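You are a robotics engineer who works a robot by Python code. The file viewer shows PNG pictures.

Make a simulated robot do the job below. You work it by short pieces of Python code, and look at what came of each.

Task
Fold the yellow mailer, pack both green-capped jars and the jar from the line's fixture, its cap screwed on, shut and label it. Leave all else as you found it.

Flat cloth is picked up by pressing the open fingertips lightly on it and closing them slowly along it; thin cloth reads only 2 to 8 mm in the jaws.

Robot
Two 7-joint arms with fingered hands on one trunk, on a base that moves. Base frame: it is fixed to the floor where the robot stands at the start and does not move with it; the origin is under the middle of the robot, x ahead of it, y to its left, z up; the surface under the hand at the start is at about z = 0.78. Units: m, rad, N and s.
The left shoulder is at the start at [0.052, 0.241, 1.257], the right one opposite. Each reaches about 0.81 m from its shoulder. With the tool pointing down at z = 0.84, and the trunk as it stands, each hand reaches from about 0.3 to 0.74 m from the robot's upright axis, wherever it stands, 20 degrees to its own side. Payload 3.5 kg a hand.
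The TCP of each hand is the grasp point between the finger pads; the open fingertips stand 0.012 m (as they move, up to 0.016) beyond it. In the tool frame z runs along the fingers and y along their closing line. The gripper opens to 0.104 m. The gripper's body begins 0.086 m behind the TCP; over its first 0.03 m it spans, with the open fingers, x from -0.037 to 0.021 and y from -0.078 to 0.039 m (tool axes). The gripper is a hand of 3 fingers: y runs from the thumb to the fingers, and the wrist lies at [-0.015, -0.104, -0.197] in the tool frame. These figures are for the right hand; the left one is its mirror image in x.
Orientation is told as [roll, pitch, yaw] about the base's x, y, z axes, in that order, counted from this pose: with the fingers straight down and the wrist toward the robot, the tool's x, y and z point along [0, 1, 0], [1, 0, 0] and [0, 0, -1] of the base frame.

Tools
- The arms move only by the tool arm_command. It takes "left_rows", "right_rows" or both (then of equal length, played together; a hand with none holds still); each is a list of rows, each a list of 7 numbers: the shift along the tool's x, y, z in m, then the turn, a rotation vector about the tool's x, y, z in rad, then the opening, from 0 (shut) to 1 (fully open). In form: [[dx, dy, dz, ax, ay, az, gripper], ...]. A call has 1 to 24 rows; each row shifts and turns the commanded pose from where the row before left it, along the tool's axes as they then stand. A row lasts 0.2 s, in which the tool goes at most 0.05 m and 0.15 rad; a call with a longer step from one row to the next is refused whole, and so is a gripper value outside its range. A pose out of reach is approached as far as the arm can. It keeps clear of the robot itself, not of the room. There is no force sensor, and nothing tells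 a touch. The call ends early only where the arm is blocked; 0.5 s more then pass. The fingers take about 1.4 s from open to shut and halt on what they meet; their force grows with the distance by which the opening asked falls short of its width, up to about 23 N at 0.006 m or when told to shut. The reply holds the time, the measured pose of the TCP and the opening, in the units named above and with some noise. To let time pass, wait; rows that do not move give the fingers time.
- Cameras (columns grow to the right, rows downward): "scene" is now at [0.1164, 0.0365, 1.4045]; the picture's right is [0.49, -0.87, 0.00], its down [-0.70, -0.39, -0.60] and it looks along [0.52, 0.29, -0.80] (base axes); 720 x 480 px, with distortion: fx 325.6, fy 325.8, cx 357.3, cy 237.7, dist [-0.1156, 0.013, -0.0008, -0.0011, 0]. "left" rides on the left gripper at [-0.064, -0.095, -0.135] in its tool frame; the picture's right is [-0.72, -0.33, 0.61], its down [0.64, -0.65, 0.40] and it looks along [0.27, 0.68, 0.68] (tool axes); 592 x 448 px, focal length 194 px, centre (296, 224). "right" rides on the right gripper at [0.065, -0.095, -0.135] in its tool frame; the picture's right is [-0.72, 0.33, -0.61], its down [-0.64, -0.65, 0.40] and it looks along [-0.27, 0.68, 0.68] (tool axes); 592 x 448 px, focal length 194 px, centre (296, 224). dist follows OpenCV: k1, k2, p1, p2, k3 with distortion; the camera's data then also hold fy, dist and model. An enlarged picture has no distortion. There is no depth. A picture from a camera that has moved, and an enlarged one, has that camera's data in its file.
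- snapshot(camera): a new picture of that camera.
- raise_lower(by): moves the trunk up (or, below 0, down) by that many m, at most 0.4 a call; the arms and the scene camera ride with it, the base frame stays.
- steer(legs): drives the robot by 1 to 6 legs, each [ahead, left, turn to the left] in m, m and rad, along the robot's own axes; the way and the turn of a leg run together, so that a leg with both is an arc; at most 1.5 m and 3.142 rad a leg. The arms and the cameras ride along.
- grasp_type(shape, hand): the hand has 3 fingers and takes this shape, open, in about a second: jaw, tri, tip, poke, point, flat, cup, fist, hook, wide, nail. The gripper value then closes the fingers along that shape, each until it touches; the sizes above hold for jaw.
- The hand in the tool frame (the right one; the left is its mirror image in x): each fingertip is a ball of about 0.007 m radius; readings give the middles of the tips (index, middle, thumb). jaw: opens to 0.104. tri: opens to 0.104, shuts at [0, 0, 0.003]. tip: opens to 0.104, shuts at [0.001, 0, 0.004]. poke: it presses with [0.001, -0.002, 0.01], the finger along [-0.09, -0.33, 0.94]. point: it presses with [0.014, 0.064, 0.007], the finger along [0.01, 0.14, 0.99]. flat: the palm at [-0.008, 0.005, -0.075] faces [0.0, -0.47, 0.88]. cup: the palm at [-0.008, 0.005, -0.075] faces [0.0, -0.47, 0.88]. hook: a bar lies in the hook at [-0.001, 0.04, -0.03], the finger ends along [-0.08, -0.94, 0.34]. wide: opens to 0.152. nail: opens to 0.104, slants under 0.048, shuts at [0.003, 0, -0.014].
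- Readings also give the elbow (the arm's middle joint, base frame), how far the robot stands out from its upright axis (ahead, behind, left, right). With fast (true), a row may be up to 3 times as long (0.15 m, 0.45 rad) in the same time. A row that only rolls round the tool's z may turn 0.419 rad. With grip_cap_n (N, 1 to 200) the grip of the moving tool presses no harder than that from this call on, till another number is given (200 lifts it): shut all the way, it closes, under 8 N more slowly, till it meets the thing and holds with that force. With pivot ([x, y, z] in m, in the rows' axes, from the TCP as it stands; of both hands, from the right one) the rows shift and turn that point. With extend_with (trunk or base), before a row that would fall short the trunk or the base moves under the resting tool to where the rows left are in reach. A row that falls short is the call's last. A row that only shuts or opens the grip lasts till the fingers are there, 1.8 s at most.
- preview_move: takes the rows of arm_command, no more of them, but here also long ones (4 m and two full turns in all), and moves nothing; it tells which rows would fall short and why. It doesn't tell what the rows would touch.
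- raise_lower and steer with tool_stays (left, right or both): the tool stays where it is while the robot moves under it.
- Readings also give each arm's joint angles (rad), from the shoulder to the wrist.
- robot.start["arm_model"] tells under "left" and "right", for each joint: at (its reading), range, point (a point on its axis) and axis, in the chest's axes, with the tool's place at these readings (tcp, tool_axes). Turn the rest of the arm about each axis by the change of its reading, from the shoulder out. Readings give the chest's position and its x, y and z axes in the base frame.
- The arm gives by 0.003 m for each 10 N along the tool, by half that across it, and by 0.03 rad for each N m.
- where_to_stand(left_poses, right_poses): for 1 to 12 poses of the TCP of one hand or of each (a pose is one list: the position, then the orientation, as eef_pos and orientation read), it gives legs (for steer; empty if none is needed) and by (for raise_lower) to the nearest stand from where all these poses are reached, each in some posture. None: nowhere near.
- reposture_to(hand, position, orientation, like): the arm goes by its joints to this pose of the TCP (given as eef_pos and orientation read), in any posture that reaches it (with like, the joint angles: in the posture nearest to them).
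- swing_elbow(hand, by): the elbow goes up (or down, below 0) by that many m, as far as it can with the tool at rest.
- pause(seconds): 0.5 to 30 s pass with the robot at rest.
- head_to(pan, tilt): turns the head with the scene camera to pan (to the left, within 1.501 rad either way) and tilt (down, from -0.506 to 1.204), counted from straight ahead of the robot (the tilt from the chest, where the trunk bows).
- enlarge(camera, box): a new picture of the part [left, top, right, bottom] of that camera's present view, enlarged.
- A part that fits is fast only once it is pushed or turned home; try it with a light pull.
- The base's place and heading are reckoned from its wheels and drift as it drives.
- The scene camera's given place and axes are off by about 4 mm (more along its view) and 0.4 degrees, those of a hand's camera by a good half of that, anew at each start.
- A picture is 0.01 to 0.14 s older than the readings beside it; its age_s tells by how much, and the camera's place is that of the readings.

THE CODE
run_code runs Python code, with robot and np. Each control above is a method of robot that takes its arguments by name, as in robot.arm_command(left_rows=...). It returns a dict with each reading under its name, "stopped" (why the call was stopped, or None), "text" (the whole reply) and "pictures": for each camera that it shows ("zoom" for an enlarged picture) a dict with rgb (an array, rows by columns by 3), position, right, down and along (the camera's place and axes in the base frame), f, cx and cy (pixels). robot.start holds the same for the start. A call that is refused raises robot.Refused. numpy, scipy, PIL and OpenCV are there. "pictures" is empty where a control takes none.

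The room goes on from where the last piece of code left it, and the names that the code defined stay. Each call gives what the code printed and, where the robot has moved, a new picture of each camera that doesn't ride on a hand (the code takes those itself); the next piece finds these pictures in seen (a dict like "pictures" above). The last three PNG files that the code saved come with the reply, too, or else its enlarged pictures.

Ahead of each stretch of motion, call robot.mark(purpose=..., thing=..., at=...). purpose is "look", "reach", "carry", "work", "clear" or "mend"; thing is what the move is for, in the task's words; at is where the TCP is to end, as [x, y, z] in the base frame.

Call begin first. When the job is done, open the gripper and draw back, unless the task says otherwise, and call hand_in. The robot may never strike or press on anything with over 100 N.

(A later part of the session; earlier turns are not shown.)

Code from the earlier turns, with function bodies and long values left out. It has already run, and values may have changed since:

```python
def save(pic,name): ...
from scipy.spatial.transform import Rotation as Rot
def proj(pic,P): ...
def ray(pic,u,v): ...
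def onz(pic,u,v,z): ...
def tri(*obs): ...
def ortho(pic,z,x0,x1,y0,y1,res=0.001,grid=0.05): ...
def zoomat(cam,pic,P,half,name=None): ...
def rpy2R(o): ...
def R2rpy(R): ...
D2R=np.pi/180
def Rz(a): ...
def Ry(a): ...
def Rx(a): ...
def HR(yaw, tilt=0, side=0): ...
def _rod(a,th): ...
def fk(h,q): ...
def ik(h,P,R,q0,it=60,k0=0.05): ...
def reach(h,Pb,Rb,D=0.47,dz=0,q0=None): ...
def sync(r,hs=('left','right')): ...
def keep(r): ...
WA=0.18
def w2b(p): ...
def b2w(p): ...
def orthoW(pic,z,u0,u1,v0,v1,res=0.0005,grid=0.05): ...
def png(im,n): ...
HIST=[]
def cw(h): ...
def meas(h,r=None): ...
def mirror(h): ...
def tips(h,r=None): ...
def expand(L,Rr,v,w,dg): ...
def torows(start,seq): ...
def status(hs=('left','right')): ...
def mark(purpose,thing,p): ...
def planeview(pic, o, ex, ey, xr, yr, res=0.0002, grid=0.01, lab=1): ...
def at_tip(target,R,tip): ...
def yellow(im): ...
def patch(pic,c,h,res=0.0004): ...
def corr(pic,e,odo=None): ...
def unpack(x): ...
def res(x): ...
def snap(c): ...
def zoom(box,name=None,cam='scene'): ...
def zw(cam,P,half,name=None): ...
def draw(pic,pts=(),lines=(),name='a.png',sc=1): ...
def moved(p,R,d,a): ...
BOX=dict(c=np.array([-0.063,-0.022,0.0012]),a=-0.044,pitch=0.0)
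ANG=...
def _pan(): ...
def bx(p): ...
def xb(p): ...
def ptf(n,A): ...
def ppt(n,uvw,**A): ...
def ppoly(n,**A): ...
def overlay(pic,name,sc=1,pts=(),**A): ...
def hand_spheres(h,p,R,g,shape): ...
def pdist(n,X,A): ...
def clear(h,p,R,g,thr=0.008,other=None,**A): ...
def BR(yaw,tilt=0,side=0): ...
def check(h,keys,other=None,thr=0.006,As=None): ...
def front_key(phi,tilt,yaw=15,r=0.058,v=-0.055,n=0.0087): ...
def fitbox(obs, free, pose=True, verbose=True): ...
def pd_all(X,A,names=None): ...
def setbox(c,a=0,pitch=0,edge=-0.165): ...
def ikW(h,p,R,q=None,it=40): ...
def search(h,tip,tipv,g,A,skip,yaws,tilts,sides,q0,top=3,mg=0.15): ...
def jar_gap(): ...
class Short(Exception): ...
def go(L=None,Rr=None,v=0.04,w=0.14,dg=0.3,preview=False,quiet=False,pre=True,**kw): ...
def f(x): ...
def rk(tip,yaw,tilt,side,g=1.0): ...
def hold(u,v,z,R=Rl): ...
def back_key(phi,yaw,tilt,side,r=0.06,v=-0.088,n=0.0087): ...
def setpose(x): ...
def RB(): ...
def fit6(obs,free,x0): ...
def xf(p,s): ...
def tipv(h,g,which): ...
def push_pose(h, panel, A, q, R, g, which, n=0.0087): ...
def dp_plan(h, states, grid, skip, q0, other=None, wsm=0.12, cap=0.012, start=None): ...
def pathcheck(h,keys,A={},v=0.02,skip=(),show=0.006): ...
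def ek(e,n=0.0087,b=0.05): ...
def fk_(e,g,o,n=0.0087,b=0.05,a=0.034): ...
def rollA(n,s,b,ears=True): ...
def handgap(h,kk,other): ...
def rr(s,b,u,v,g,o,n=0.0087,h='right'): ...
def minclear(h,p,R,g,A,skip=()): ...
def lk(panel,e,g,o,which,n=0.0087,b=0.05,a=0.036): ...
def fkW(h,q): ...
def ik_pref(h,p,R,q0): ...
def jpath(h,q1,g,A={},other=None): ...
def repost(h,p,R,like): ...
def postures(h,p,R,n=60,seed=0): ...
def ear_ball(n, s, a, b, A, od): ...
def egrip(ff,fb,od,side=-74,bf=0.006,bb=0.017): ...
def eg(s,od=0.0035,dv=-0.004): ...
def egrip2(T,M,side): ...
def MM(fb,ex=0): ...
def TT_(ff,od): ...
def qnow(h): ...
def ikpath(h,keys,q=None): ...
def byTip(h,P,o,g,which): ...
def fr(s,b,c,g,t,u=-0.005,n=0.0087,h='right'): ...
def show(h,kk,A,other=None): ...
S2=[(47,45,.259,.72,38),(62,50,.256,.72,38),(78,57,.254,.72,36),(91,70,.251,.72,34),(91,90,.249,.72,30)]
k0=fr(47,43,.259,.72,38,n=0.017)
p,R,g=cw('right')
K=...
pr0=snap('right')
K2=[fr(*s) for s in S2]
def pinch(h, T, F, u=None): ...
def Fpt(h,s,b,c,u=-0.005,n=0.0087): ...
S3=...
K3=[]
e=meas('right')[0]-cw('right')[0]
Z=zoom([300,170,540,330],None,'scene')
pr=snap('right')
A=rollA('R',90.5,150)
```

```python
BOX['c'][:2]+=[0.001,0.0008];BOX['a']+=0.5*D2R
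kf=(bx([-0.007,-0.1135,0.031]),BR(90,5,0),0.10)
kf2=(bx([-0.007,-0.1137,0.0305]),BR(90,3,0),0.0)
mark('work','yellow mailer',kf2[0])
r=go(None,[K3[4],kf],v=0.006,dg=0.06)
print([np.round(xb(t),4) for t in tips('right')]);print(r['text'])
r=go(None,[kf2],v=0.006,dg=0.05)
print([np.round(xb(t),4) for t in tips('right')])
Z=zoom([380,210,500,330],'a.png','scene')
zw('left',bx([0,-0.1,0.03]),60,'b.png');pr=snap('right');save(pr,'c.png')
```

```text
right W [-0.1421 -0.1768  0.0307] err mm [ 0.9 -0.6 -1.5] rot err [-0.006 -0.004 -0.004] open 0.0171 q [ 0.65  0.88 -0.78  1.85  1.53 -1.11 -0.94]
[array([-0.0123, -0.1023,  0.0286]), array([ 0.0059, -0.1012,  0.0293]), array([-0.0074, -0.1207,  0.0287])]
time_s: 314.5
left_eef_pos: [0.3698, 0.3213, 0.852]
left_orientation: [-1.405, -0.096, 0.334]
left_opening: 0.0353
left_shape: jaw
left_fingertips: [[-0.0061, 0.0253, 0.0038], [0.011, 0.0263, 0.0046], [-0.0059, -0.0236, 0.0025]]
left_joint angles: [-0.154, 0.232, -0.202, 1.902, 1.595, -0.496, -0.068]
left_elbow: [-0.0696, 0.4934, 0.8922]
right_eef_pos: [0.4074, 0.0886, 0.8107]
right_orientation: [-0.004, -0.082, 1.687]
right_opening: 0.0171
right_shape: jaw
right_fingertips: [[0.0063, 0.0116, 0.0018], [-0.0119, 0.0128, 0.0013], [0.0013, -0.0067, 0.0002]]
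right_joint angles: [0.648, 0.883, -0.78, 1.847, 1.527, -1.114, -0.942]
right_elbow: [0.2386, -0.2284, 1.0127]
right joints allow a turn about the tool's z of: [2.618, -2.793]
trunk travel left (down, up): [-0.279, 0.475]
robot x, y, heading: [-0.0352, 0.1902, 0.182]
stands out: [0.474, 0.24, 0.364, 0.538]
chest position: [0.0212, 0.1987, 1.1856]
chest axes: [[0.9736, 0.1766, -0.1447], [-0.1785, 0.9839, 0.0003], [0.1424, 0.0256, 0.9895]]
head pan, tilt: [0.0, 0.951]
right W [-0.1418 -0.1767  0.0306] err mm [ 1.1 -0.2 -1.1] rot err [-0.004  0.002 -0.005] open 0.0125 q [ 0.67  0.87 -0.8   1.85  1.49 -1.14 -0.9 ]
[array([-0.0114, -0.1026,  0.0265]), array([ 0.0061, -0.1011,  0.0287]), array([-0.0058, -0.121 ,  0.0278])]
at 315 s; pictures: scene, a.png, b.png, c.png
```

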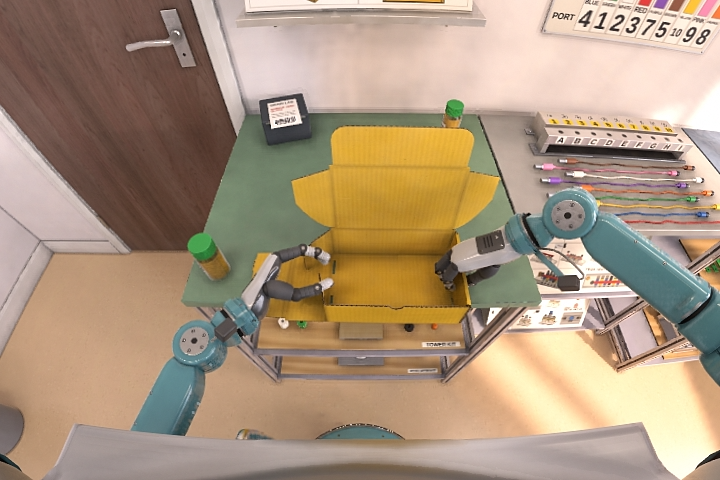

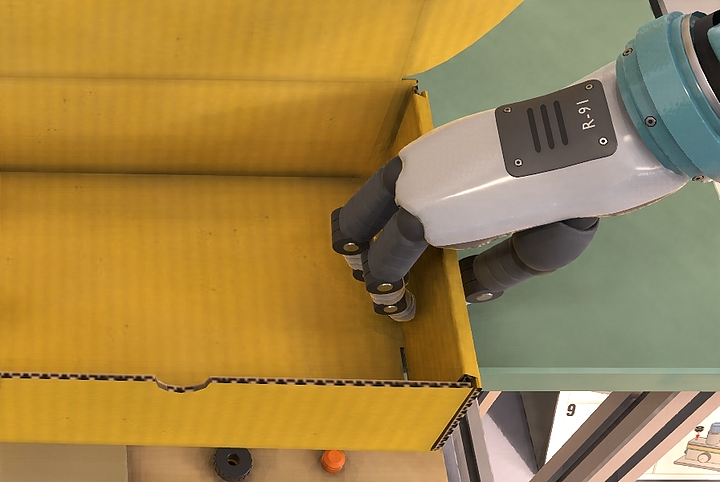

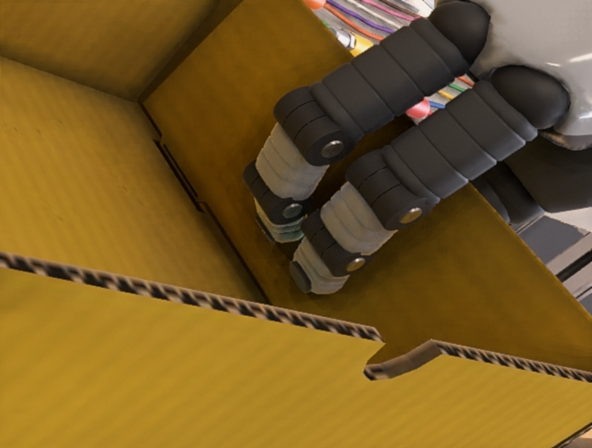

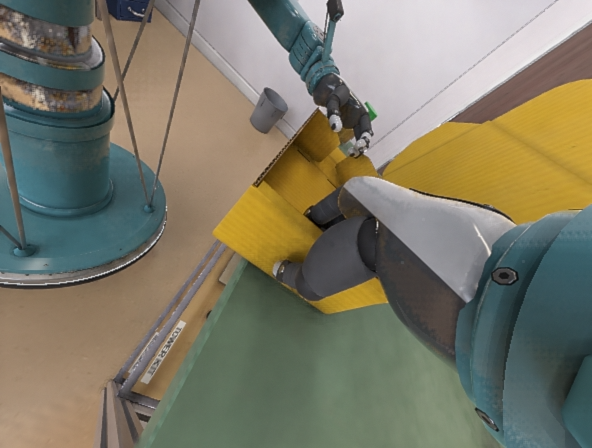

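```python
Zl=zw('left',bx([0.0375,-0.11,0.005]),22,'a.png')
Zs=zw('scene',bx([-0.04,-0.11,0.02]),30,'b.png')
Zr=zw('right',bx([-0.07,-0.115,0.04]),60,'c.png')
print(HIST[-1]['text'])
```

```text
time_s: 315.2
left_eef_pos: [0.3699, 0.3213, 0.8519]
left_orientation: [-1.405, -0.096, 0.334]
left_opening: 0.0353
left_shape: jaw
left_fingertips: [[-0.0061, 0.0253, 0.0038], [0.011, 0.0263, 0.0046], [-0.0059, -0.0236, 0.0025]]
left_joint angles: [-0.154, 0.232, -0.202, 1.902, 1.595, -0.496, -0.066]
left_elbow: [-0.0696, 0.4934, 0.8922]
right_eef_pos: [0.4076, 0.0888, 0.8106]
right_orientation: [0.002, -0.048, 1.686]
right_opening: 0.0125
right_shape: jaw
right_fingertips: [[0.0056, 0.0111, 0.0034], [-0.0119, 0.0128, 0.0013], [-0.0001, -0.0072, 0.0013]]
right_joint angles: [0.668, 0.874, -0.798, 1.854, 1.492, -1.136, -0.902]
right_elbow: [0.2432, -0.226, 1.0094]
right joints allow a turn about the tool's z of: [2.618, -2.793]
trunk travel left (down, up): [-0.279, 0.475]
robot x, y, heading: [-0.0351, 0.1903, 0.182]
stands out: [0.474, 0.24, 0.364, 0.536]
chest position: [0.0213, 0.1989, 1.1856]
chest axes: [[0.9736, 0.1767, -0.1447], [-0.1785, 0.9839, 0.0002], [0.1424, 0.0257, 0.9895]]
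head pan, tilt: [0.0, 0.951]
at 315 s; pictures: a.png, b.png, c.png
```

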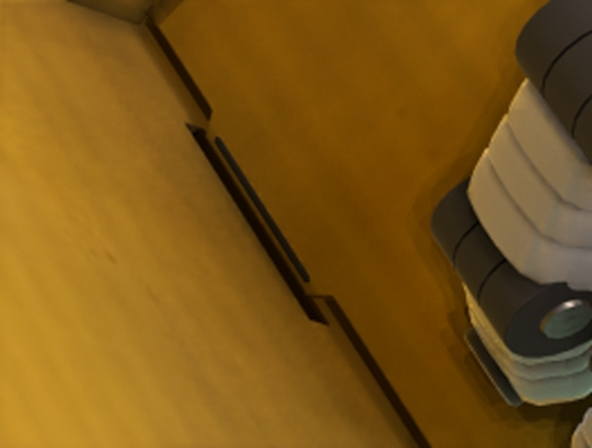

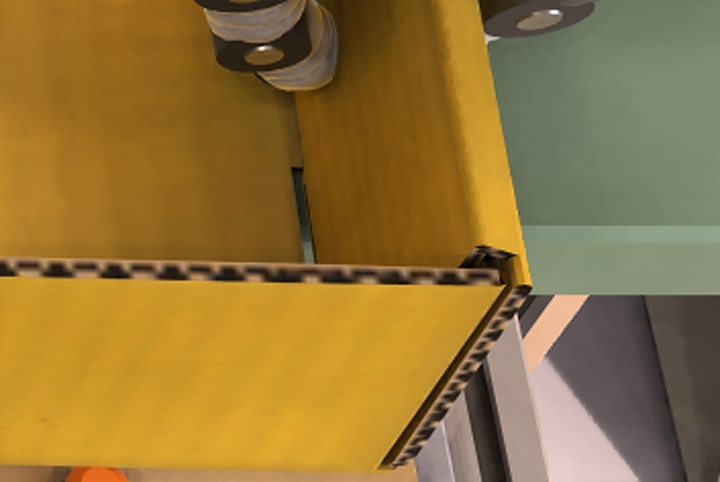

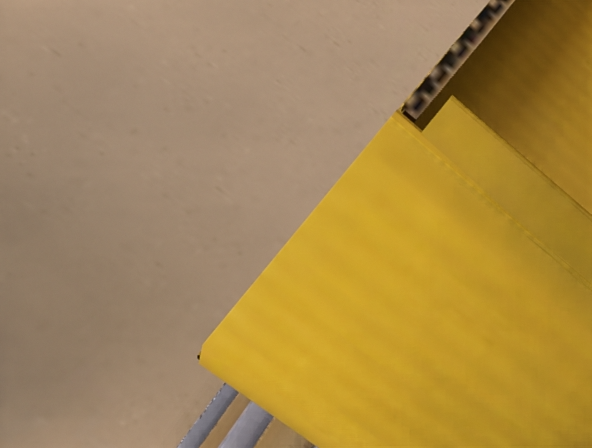

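```python
kf3=(bx([-0.007,-0.1130,0.0235]),BR(90,-6,0),0.0)
mark('work','yellow mailer',kf3[0])
r=go(None,[kf3],v=0.002,w=0.04)
print([np.round(xb(t),4) for t in tips('right')])
Zl=zw('left',bx([0.0375,-0.11,0.005]),22,'a.png')
Zs=zw('scene',bx([-0.04,-0.11,0.02]),30,'b.png')
Zr=zw('right',bx([-0.07,-0.115,0.04]),60,'c.png')
```

```text
right W [-0.1418 -0.1772  0.0293] err mm [ 1.1 -1.4  4.6] rot err [ 0.002 -0.004 -0.002] open 0.0124 q [ 0.75  0.83 -0.87  1.89  1.33 -1.24 -0.75]
[array([-0.0118, -0.1045,  0.0241]), array([ 0.0051, -0.1027,  0.0251]), array([-0.0055, -0.1229,  0.0279])]
at 316 s; pictures: scene, a.png, b.png, c.png
```

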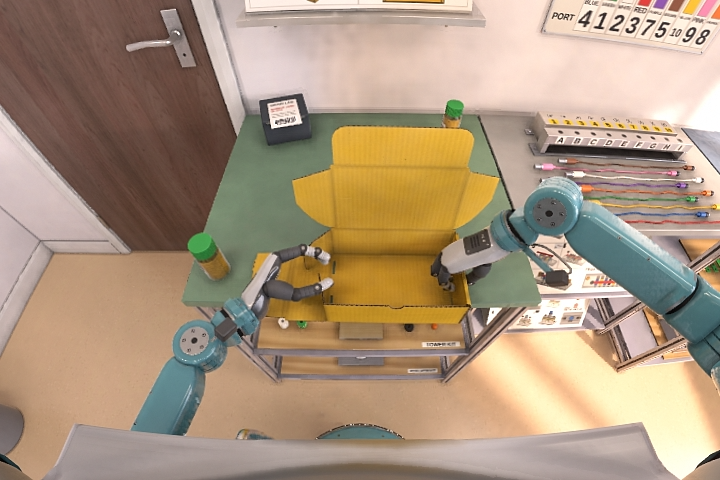

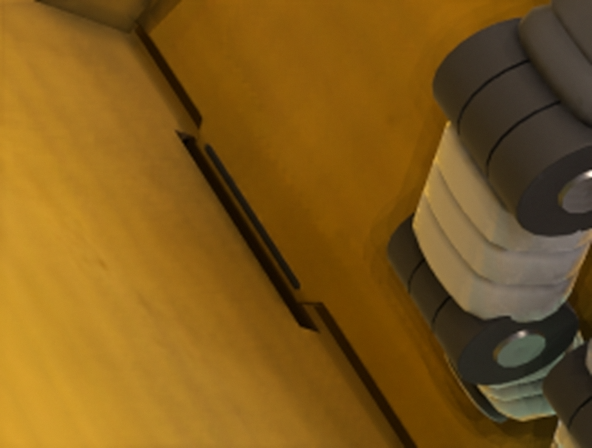

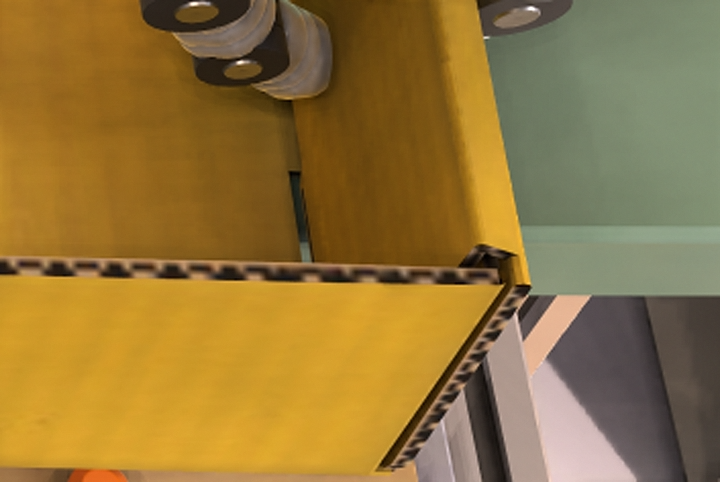

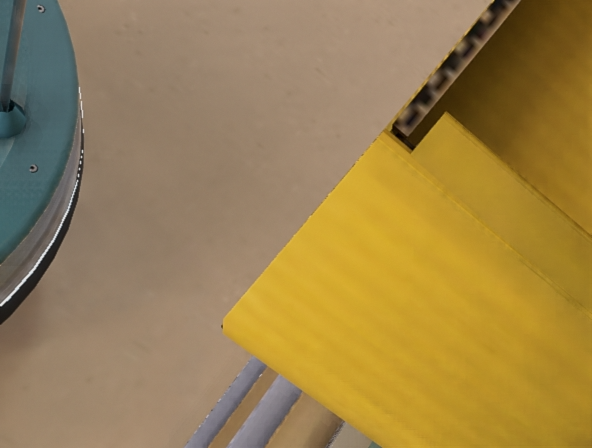

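```python
Zl=zw('left',bx([-0.01,-0.10,0.07]),55,'a.png')
Zs=zw('scene',bx([-0.01,-0.11,0.07]),45,'b.png')
```

```text
at 316 s; pictures: a.png, b.png
```

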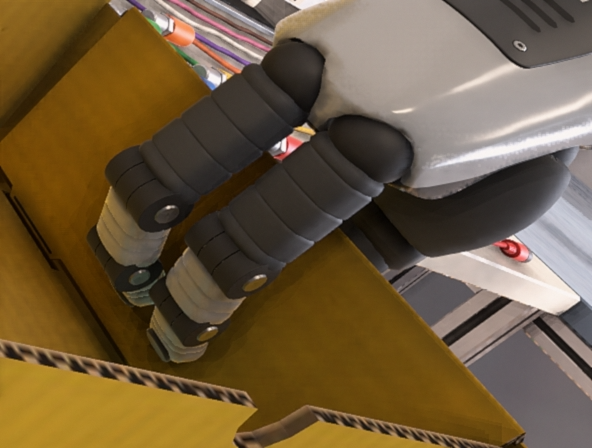

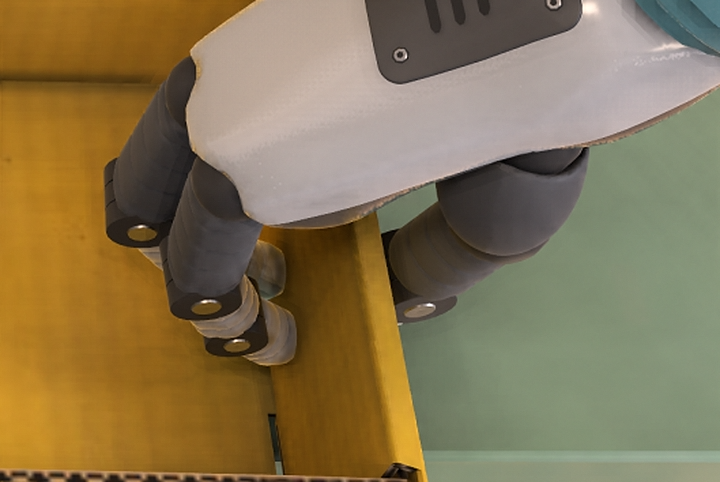

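```python
p,R=meas('right')
for n,a,b_ in [('PIPi',(255,283),(206,307)),('DIPi',(208,333),(237,345)),('PIPm',(166,214),(142,233)),('knuck',(372,148),(222,192)),('screw',(520,46),(401,54)),('innertop',(524,431),(396,464))]:
    X,res=tri((Zl,*a),(Zs,*b_));Xw=b2w(X);print(n,'tool',np.round(R.T@(Xw-p),4),'box',np.round(xb(Xw),4),res)
o,d=ray(Zs,420,310);o=b2w(o);d=Rz(-WA)@d;ot=R.T@(o-p);dt=R.T@d
for x in(0.006,0.009):print('thumb pin',np.round(ot+dt*(x-ot[0])/dt[0],4))
```

```text
PIPi tool [ 0.0167  0.0313 -0.0324] box [-0.0226 -0.0799  0.0571] [0.0002, 0.0002]
DIPi tool [ 0.0144  0.0218 -0.0091] box [-0.0202 -0.0918  0.0349] [0.0002, 0.0002]
PIPm tool [-0.0034  0.0435 -0.0296] box [-0.0024 -0.0681  0.0531] [0.0002, 0.0002]
knuck tool [ 0.0127  0.0325 -0.0778] box [-0.0187 -0.074   0.1021] [0.0005, 0.0005]
screw tool [ 0.0031  0.0011 -0.114 ] box [-0.0093 -0.1017  0.1413] [0.0003, 0.0003]
innertop tool [ 0.0599 -0.0012 -0.0481] box [-0.0659 -0.1106  0.0759] [0.0002, 0.0002]
thumb pin [ 0.006  -0.0194 -0.0113]
thumb pin [ 0.009  -0.018  -0.0171]
at 316 s; pictures: none, as the robot has not moved
```

```python
ANG.update(sideR=90,stripR=80,innerR=100,earFR=90,earBR=90,front=89,back=89)
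Z=zoom([300,170,540,330],None,'scene')
overlay(Z,'a.png',1.5)
save(Z,'b.png')
```

```text
at 316 s; pictures: a.png, b.png
```

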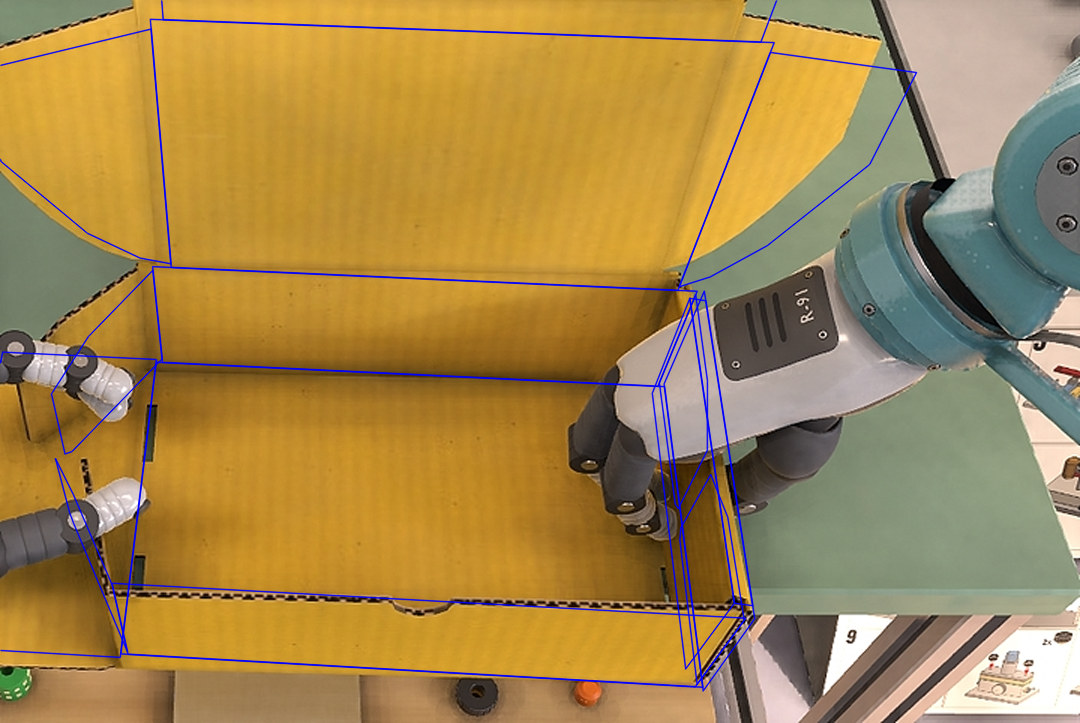

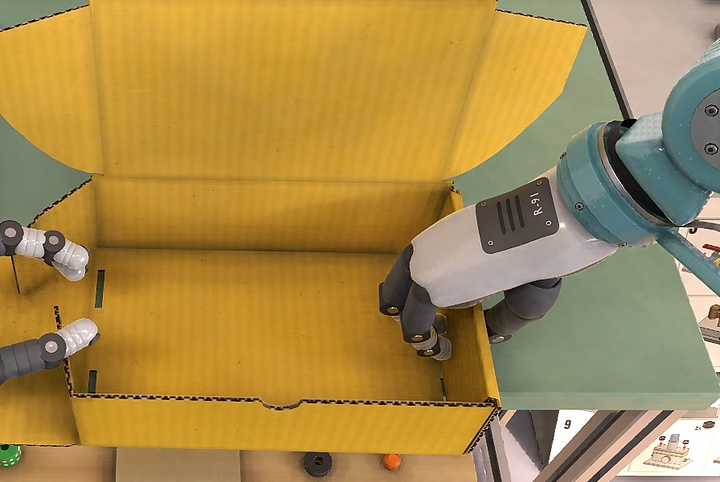

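```python
obs=[(Z,102,270,'base',(0.0525,0.1118)),(Z,99,308,'base',(0.0225,0.1118)),(Z,93,371,'base',(-0.0225,0.1118)),(Z,443,378,'base',(-0.0225,-0.1108)),(Z,466,455,'base',(-0.0715,-0.118)),
(Z,73,395,'front',(-0.144,0.115)),(Z,495,405,'front',(-0.144,-0.115)),(Z,93,176,'back',(0.1445,0.115)),(Z,13,262,'earBL',(0.127,0.182)),(Z,56,307,'earFL',(-0.127,0.182))]
fitbox(obs,['front','back','earBL','earFL'])
pR,RR_,gR=cw('right');pm,Rm=meas('right');print('right in box',xb(pm),np.degrees(Rot.from_matrix(RB().T@Rm@HR(90).T).as_rotvec()))
print([np.round(xb(t),4) for t in tips('right')])
old=dict(c=BOX['c'].copy(),a=BOX['a']);relp=xb(pm)
BOX['c'][:2]=[-0.114,-0.078];BOX['a']=4*D2R
kR=(bx([relp[0],relp[1],0.0265]),Rz(BOX['a']-old['a'])@RR_@_rod(np.array([1.,0,0]),0),0.0)
best=[]
for yaw in(-30,-45,-60,-75,-90):
  for tilt in(15,25,35):
    for side in(0,10,20,30):
      for u in(-0.045,-0.055):
        kk=byTip('left',bx([u,-0.1115,0.076+0.008]),(yaw,tilt,side),0.0,'thumb')
        S,N=hand_spheres('left',*kk,'jaw');S2_,N2=hand_spheres('right',kR[0],BR(90,0,0),0.05,'jaw')
        d=(np.linalg.norm(S[:,None,:3]-S2_[None,:,:3],axis=-1)-S[:,None,3]-S2_[None,:,3]).min()
        q,e,m=ikW('left',kk[0],kk[1],qnow('left'),it=40)
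        lo=min((kk[0]+kk[1]@tipv('left',0,w))[2] for w in('index','middle'))-0.0852
        best.append((round(d*1000),round(m,2),round(e,4),round(lo*1000,1),yaw,tilt,side,u,np.round(q,1)))
for b_ in sorted(best,key=lambda x:-min(x[0],14)-10*min(x[1],0.6)):
    if b_[2]<0.001 and b_[3]>1.5 and b_[0]>8: print(b_)
BOX.update(old)
```

```text
c [-0.1301 -0.0599  0.0012] a -1.5 deg {'front': np.float64(90.0), 'back': np.float64(87.2), 'earBL': np.float64(47.7), 'earFL': np.float64(75.3)} res mm [0.5 0.7 0.7 0.4 0.9 0.6 0.4 3.2 2.4 0.6]
right in box [-0.0087 -0.1176  0.0281] [-5.8477 -0.1216 -2.0909]
[array([-0.0143, -0.1075,  0.0241]), array([ 0.0027, -0.1063,  0.0251]), array([-0.0086, -0.1261,  0.0279])]
(17, np.float64(0.42), np.float64(0.0), np.float64(4.6), -90, 35, 20, -0.055, array([ 0.5,  0. , -0.9,  1.7,  0.9, -0.7, -0.9]))
(20, np.float64(0.41), np.float64(0.0), np.float64(3.1), -90, 35, 30, -0.055, array([ 0.5,  0. , -0.9,  1.7,  0.8, -0.7, -1.1]))
(18, np.float64(0.39), np.float64(0.0), np.float64(2.4), -90, 25, 20, -0.055, array([ 0.6, -0. , -1. ,  1.7,  0.7, -0.9, -0.6]))
(14, np.float64(0.34), np.float64(0.0), np.float64(4.6), -75, 35, 20, -0.055, array([ 0.4, -0.1, -0.9,  1.8,  0.4, -0.7, -0.6]))
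(14, np.float64(0.32), np.float64(0.0), np.float64(2.4), -75, 25, 20, -0.055, array([ 0.5, -0.1, -1. ,  1.8,  0.2, -0.9, -0.3]))
(17, np.float64(0.32), np.float64(0.0), np.float64(3.1), -75, 35, 30, -0.055, array([ 0.3, -0.1, -0.9,  1.8,  0.3, -0.7, -0.7]))
(13, np.float64(0.41), np.float64(0.0), np.float64(3.1), -90, 35, 30, -0.045, array([ 0.5,  0. , -0.9,  1.7,  0.9, -0.7, -1.1]))
(13, np.float64(0.4), np.float64(0.0), np.float64(3.7), -90, 25, 10, -0.055, array([ 0.7, -0. , -1. ,  1.6,  0.8, -0.9, -0.5]))
(12, np.float64(0.42), np.float64(0.0), np.float64(5.9), -90, 35, 10, -0.055, array([ 0.6,  0. , -0.9,  1.6,  1. , -0.8, -0.8]))
(14, np.float64(0.2), np.float64(0.0), np.float64(3.1), -60, 35, 30, -0.055, array([ 0.1, -0.2, -0.9,  1.8, -0.3, -0.6, -0.4]))
(10, np.float64(0.39), np.float64(0.0), np.float64(2.4), -90, 25, 20, -0.045, array([ 0.6, -0. , -1. ,  1.7,  0.7, -0.8, -0.6]))
(11, np.float64(0.23), np.float64(0.0), np.float64(4.6), -60, 35, 20, -0.055, array([ 0.2, -0.2, -0.9,  1.8, -0.1, -0.7, -0.3]))
(10, np.float64(0.33), np.float64(0.0), np.float64(3.1), -75, 35, 30, -0.045, array([ 0.3, -0.1, -0.9,  1.8,  0.3, -0.7, -0.7]))
(12, np.float64(0.09), np.float64(0.0), np.float64(3.1), -45, 35, 30, -0.055, array([ 0.1, -0.3, -1. ,  1.7, -0.8, -0.7,  0. ]))
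(9, np.float64(0.22), np.float64(0.0), np.float64(2.4), -60, 25, 20, -0.055, array([ 0.4, -0.2, -1. ,  1.8, -0.2, -1. , -0.1]))
(9, np.float64(0.02), np.float64(0.0), np.float64(3.1), -30, 35, 30, -0.055, array([ 0.1, -0.4, -1.1,  1.5, -1.2, -1. ,  0.5]))
at 316 s; pictures: none, as the robot has not moved
```

```python
pL,RL,gL=cw('left')
kL0=(pL+[-0.002,0.004,0.035],RL,gL+0.1)
mark('clear','yellow mailer',kL0[0])
go([kL0],[(pm+[0,0,-0.001],RR_,0.0)],v=0.018)
BOX['c'][:2]=[-0.114,-0.076];BOX['a']=4*D2R
kR=(bx([relp[0],relp[1],0.0272]),Rz(BOX['a']-old['a'])@RR_,0.0)
oL=(-85,30,17)
def press(z,u=-0.052,v=-0.1125): return byTip('left',bx([u,v,z+0.008]),oL,0.0,'thumb')
kP=press(0.076+0.02)
mid=(np.array([-0.175,-0.02,0.15]),Rot.from_matrix(RL).__mul__(Rot.from_rotvec(0.55*Rot.from_matrix(RL.T@kP[1]).as_rotvec())).as_matrix(),0.15)
pathcheck('left',[mid,kP]);print(handgap('left',kP,kR))
ikpath('left',[mid,kP])
mark('reach','yellow mailer',kP[0])
go([mid,kP],[kR,kR],v=[0.035,0.035])
Z=zoom([300,170,540,330],None,'scene')
overlay(Z,'a.png',1.5)
pl=snap('left');overlay(pl,'b.png',1.8)
```

```text
left W [-0.1399  0.0633  0.1042] err mm [-1.   1.2 -2.1] rot err [-0.    -0.004 -0.001] open 0.0471 q [-0.16  0.28 -0.21  2.02  1.44 -0.48  0.15]
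right W [-0.1414 -0.1771  0.0297] err mm [0.4 0.  1.4] rot err [-0.     0.    -0.003] open 0.0125 q [ 0.75  0.83 -0.87  1.88  1.33 -1.24 -0.74]
min clearance 21 stripR:thumb3.0
0.009360484931546394
[-0.175 -0.02   0.15 ] [ 0.14  0.4  -0.49  2.19  1.12 -0.68 -0.23] e 0.0000 m 0.32 elbow z 0.12
[-0.159 -0.198  0.11 ] [ 0.65  0.03 -1.04  1.76  0.64 -0.79 -0.47] e 0.0000 m 0.44 elbow z 0.14
left W [-0.1606 -0.1957  0.1106] err mm [-1.9  1.8  0.2] rot err [ 0.002 -0.003 -0.001] open 0.0001 q [ 0.63  0.04 -1.03  1.78  0.63 -0.8  -0.48]
right W [-0.1144 -0.1926  0.0303] err mm [0.  1.3 1.9] rot err [ 0.003 -0.004  0.003] open 0.0124 q [ 0.82  0.79 -0.87  1.73  1.42 -1.3  -0.96]
at 321 s; pictures: scene, a.png, b.png
```

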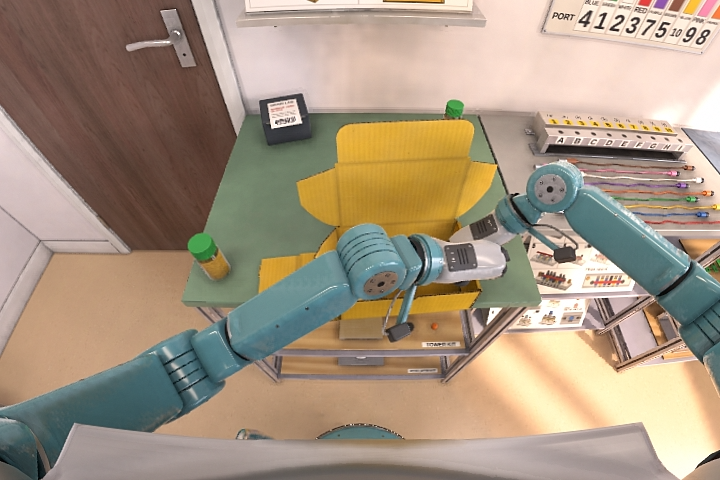

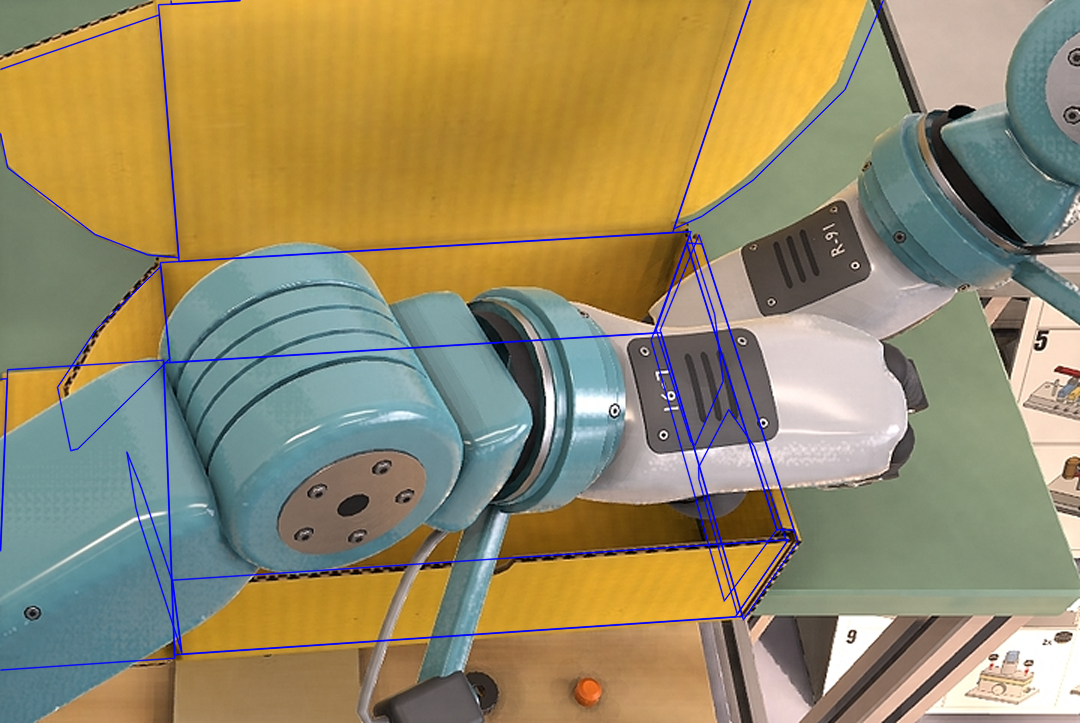

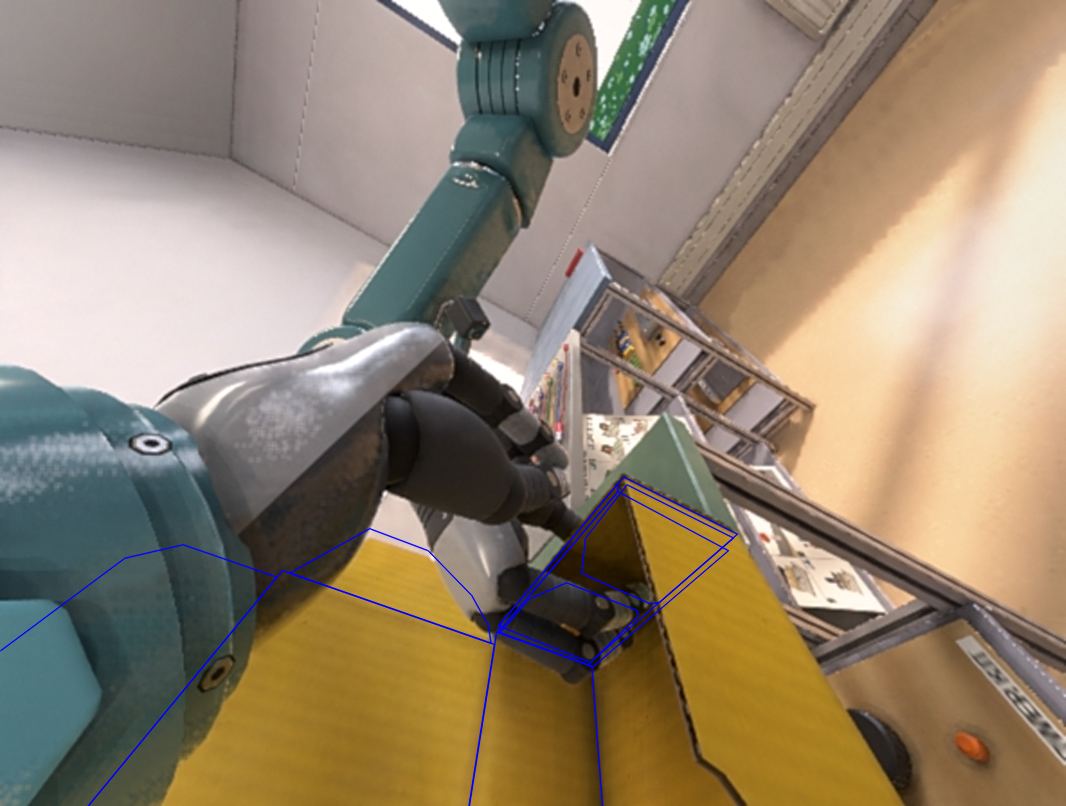

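```python
mark('work','yellow mailer',press(0.066)[0])
r=go(None,[(None,None,0.0)],grip_cap_n=13)
Z0=zw('left',bx([-0.065,-0.112,0.07]),30,'a.png')
for z in(0.075,0.067):
    r=go([press(z)],None,v=0.007 if z>0.07 else 0.003)
    print(z,[np.round(xb(t),4) for t in tips('left')],r['right_opening'],np.round(xb(meas('right')[0]),4))
Z1=zw('left',bx([-0.065,-0.112,0.07]),30,'b.png')
Z2=zw('right',bx([-0.05,-0.115,0.06]),60,'c.png')
```

```text
right W [-0.1144 -0.1927  0.0302] err mm [0.1 1.1 1.8] rot err [ 0.003 -0.004  0.001] open 0.0135 q [ 0.82  0.79 -0.87  1.73  1.42 -1.3  -0.96]
left W [-0.1608 -0.1964  0.0892] err mm [-2.   1.1 -0.2] rot err [-0.001 -0.001 -0.003] open 0.0001 q [ 0.62  0.05 -1.05  1.73  0.64 -0.73 -0.51]
0.075 [array([-0.0598, -0.1226,  0.0852]), array([-0.0441, -0.119 ,  0.0906]), array([-0.0538, -0.1167,  0.0867])] 0.0129 [-0.0086 -0.1163  0.029 ]
left W [-0.1603 -0.1974  0.0864] err mm [-1.6  0.1  5. ] rot err [-0.009 -0.005 -0.001] open 0.0001 q [ 0.61  0.05 -1.06  1.72  0.65 -0.71 -0.52]
0.067 [array([-0.0594, -0.1236,  0.0824]), array([-0.0433, -0.121 ,  0.0873]), array([-0.0523, -0.1188,  0.086 ])] 0.0129 [-0.0087 -0.1163  0.029 ]
at 324 s; pictures: scene, a.png, b.png, c.png
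```

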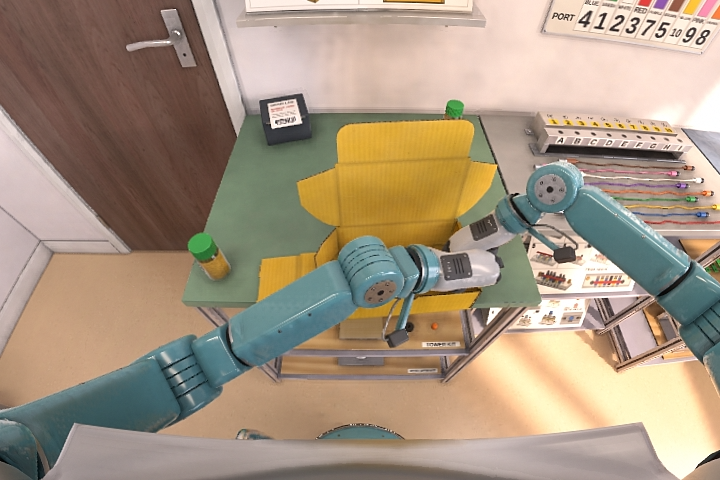

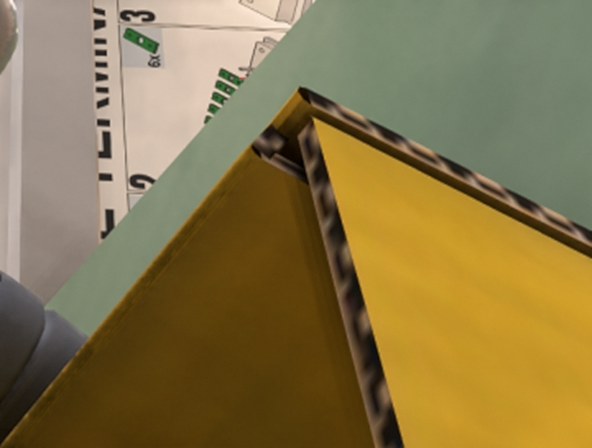

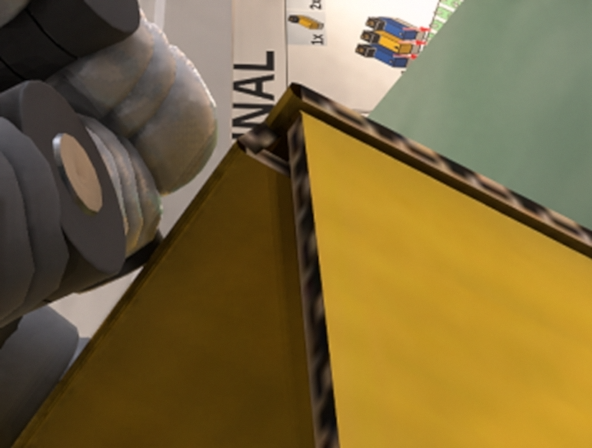

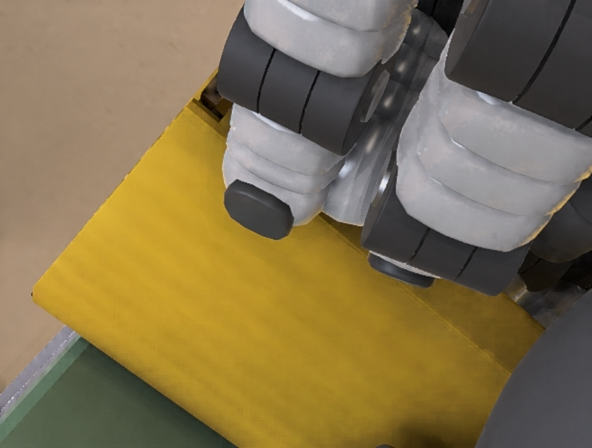

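```python
def onplane(pic,u,v,ax,val):
    o,d=ray(pic,u,v);o=xb(b2w(o));d=RB().T@Rz(-WA)@d;return o+d*(val-o[ax])/d[ax]
X,res=tri((Z1,296,87),(Z2,191,103));print('outer corner',np.round(xb(b2w(X)),4),res)
for nm,Zz,pts in[('before',Z0,[(303,90),(277,133),(256,150),(306,125),(300,172)]),('after',Z1,[(296,87),(266,128),(243,144),(297,118),(288,167)])]:
    c=onplane(Zz,*pts[0],0,-0.073);print(nm,'outer',np.round(c,4),'strip',np.round(onplane(Zz,*pts[1],0,-0.068),4),'inner',np.round(onplane(Zz,*pts[2],0,-0.068),4),'inner low',np.round(onplane(Zz,*pts[4],0,-0.0678),4),'front',np.round(onplane(Zz,*pts[3],1,c[1]+0.003),4))
Z3=zw('left',bx([0.0375,-0.11,0.005]),35,'a.png')
Z4=zw('left',bx([-0.066,-0.113,0.073]),12,'b.png')
Z5=zw('right',bx([-0.068,-0.115,0.074]),20,'c.png')
```

```text
outer corner [-0.072  -0.1211  0.074 ] [0.0002, 0.0002]
before outer [-0.073  -0.1207  0.0731] strip [-0.068  -0.1201  0.0727] inner [-0.068  -0.1155  0.0758] inner low [-0.0678 -0.1159  0.0707] front [-0.0715 -0.1177  0.0723]
after outer [-0.073  -0.1198  0.0745] strip [-0.068  -0.1194  0.0746] inner [-0.068  -0.1151  0.0772] inner low [-0.0678 -0.1154  0.0724] front [-0.0719 -0.1168  0.0739]
at 324 s; pictures: a.png, b.png, c.png
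```

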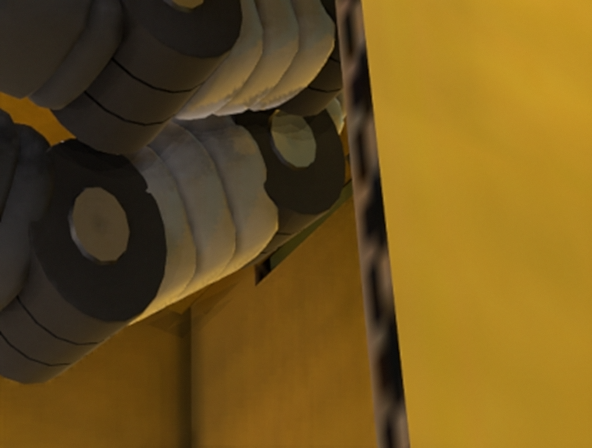

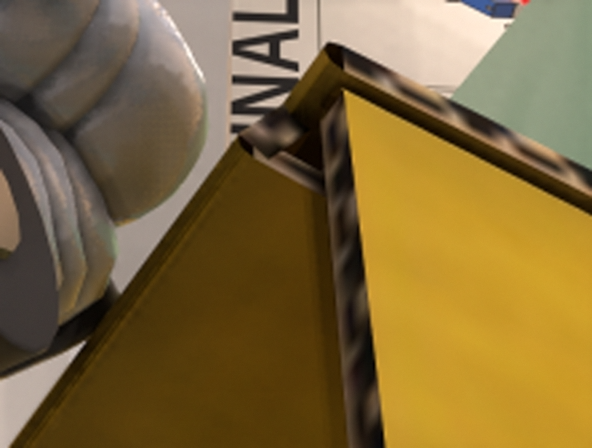

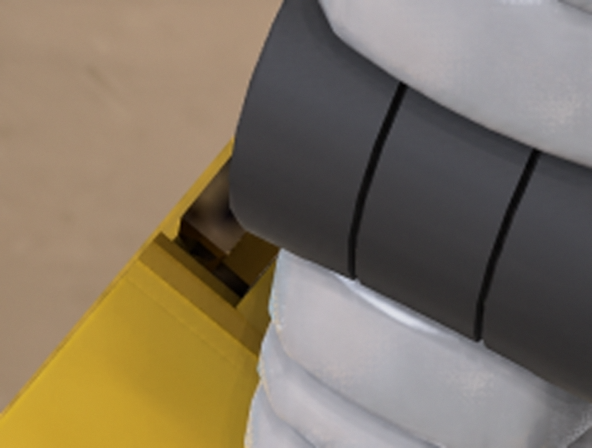

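```python
BOX['c']+=RB()@[0,-0.002,0]
kR=cw('right');res=[]
for g in(0.35,0.55):
 for yaw in(-70,-85,-100):
  for tilt in(-12,0,10):
    for side in(10,18,26):
        kk=byTip('left',bx([-0.054,-0.1135,0.076+0.008]),(yaw,tilt,side),g,'thumb')
        q,e,m=ikW('left',kk[0],kk[1],qnow('left'),it=40)
        res.append((round(handgap('left',kk,kR)*1000),round(m,2),round(e,4),g,yaw,tilt,side,np.round(q,1)))
for x in res:
    if x[0]>7 and x[1]>0.15 and x[2]<0.001: print(x)
print(handgap('left',cw('left'),kR))
```

```text
(10, np.float64(0.25), np.float64(0.0), 0.35, -85, 10, 10, array([ 0.9, -0.1, -1.2,  1.5,  0.6, -1.1, -0.2]))
(14, np.float64(0.25), np.float64(0.0), 0.35, -85, 10, 18, array([ 0.8, -0.2, -1.2,  1.6,  0.4, -1.1, -0.2]))
(14, np.float64(0.24), np.float64(0.0), 0.35, -85, 10, 26, array([ 0.8, -0.2, -1.2,  1.6,  0.2, -1.1, -0.2]))
(11, np.float64(0.22), np.float64(0.0), 0.35, -100, 0, 26, array([ 0.9, -0.2, -1.3,  1.5,  0.5, -1.2, -0.3]))
(16, np.float64(0.28), np.float64(0.0), 0.35, -100, 10, 10, array([ 1. , -0.1, -1.2,  1.4,  0.9, -1. , -0.5]))
(16, np.float64(0.3), np.float64(0.0), 0.35, -100, 10, 18, array([ 0.9, -0.1, -1.2,  1.5,  0.8, -1. , -0.4]))
(18, np.float64(0.31), np.float64(0.0), 0.35, -100, 10, 26, array([ 0.9, -0.1, -1.2,  1.6,  0.6, -1. , -0.4]))
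(8, np.float64(0.28), np.float64(0.0), 0.55, -100, 10, 26, array([ 0.9, -0.1, -1.2,  1.6,  0.6, -1. , -0.4]))
0.012886734595226662
at 324 s; pictures: none, as the robot has not moved
```

```python
oL=(-96,8,16)
def press(z,u=-0.052,v=-0.1125): return byTip('left',bx([u,v,z+0.008]),oL,0.35,'thumb')
mark('work','yellow mailer',press(0.066)[0])
pL,RL,gL=cw('left')
r=go([(pL+[0,0,0.014],RL,0.08),press(0.085)],None,v=0.014,dg=0.12)
print([np.round(xb(t),4) for t in tips('left')])
for z in(0.072,0.064):
    r=go([press(z)],None,v=0.007 if z>0.07 else 0.003)
    print(z,[np.round(xb(t),4) for t in tips('left')],r['right_opening'],np.round(xb(meas('right')[0]),4))
Z1=zw('left',bx([-0.065,-0.112,0.07]),25,'b.png')
Z2=zw('right',bx([-0.055,-0.115,0.07]),40,'c.png')
Z3=zw('left',bx([0.0,-0.11,0.005]),50,'a.png')
```

```text
left W [-0.1637 -0.2184  0.0993] err mm [-3.5  0.5 -0.2] rot err [ 0.002 -0.004 -0.002] open 0.0324 q [ 0.95 -0.13 -1.2   1.56  0.7  -1.09 -0.33]
[array([-0.0676, -0.1615,  0.0964]), array([-0.0515, -0.1631,  0.1012]), array([-0.0557, -0.1128,  0.0919])]
left W [-0.1634 -0.2182  0.0897] err mm [-3.1  0.8  3.2] rot err [-0.001 -0.006  0.   ] open 0.0373 q [ 0.97 -0.12 -1.25  1.54  0.71 -1.04 -0.3 ]
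0.072 [array([-0.0672, -0.1614,  0.0868]), array([-0.0511, -0.1628,  0.0917]), array([-0.0543, -0.111 ,  0.0823])] 0.0117 [-0.0089 -0.1142  0.0292]
left W [-0.1619 -0.2167  0.0786] err mm [-1.6  2.2  0.1] rot err [ 0.001 -0.005  0.001] open 0.0376 q [ 1.03 -0.09 -1.34  1.52  0.75 -0.96 -0.24]
0.064 [array([-0.0656, -0.16  ,  0.0757]), array([-0.0494, -0.1615,  0.0805]), array([-0.0538, -0.1073,  0.0703])] 0.0116 [-0.0076 -0.117   0.0273]
at 327 s; pictures: scene, b.png, c.png, a.png
```

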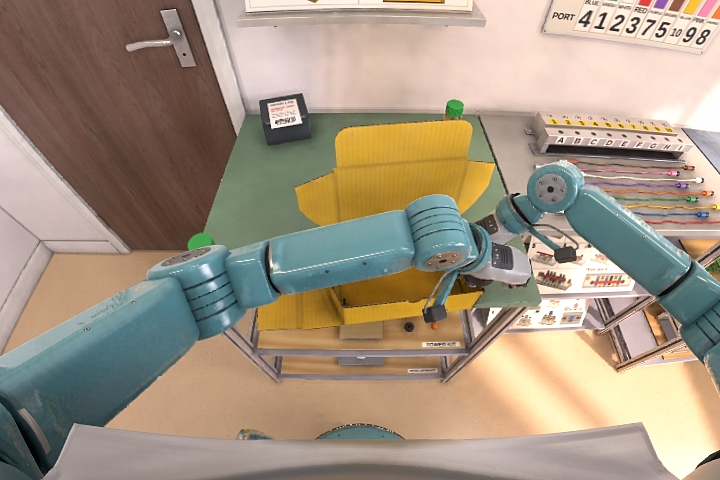

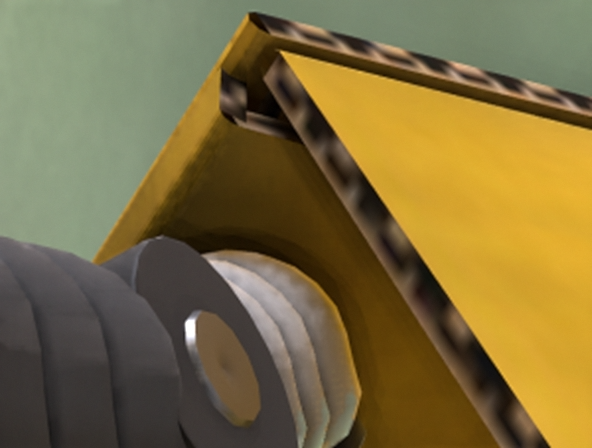

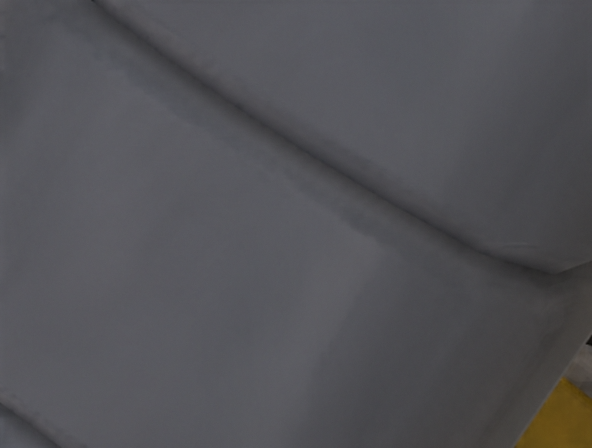

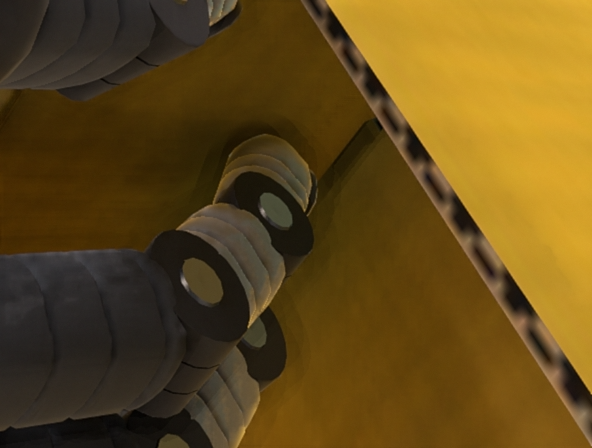

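```python
Z=zoom([240,150,540,350],'a.png','scene')
pl=snap('left');overlay(pl,'b.png',1.8)
pr=snap('right');overlay(pr,'c.png',1.8)
```

```text
at 327 s; pictures: a.png, b.png, c.png
```

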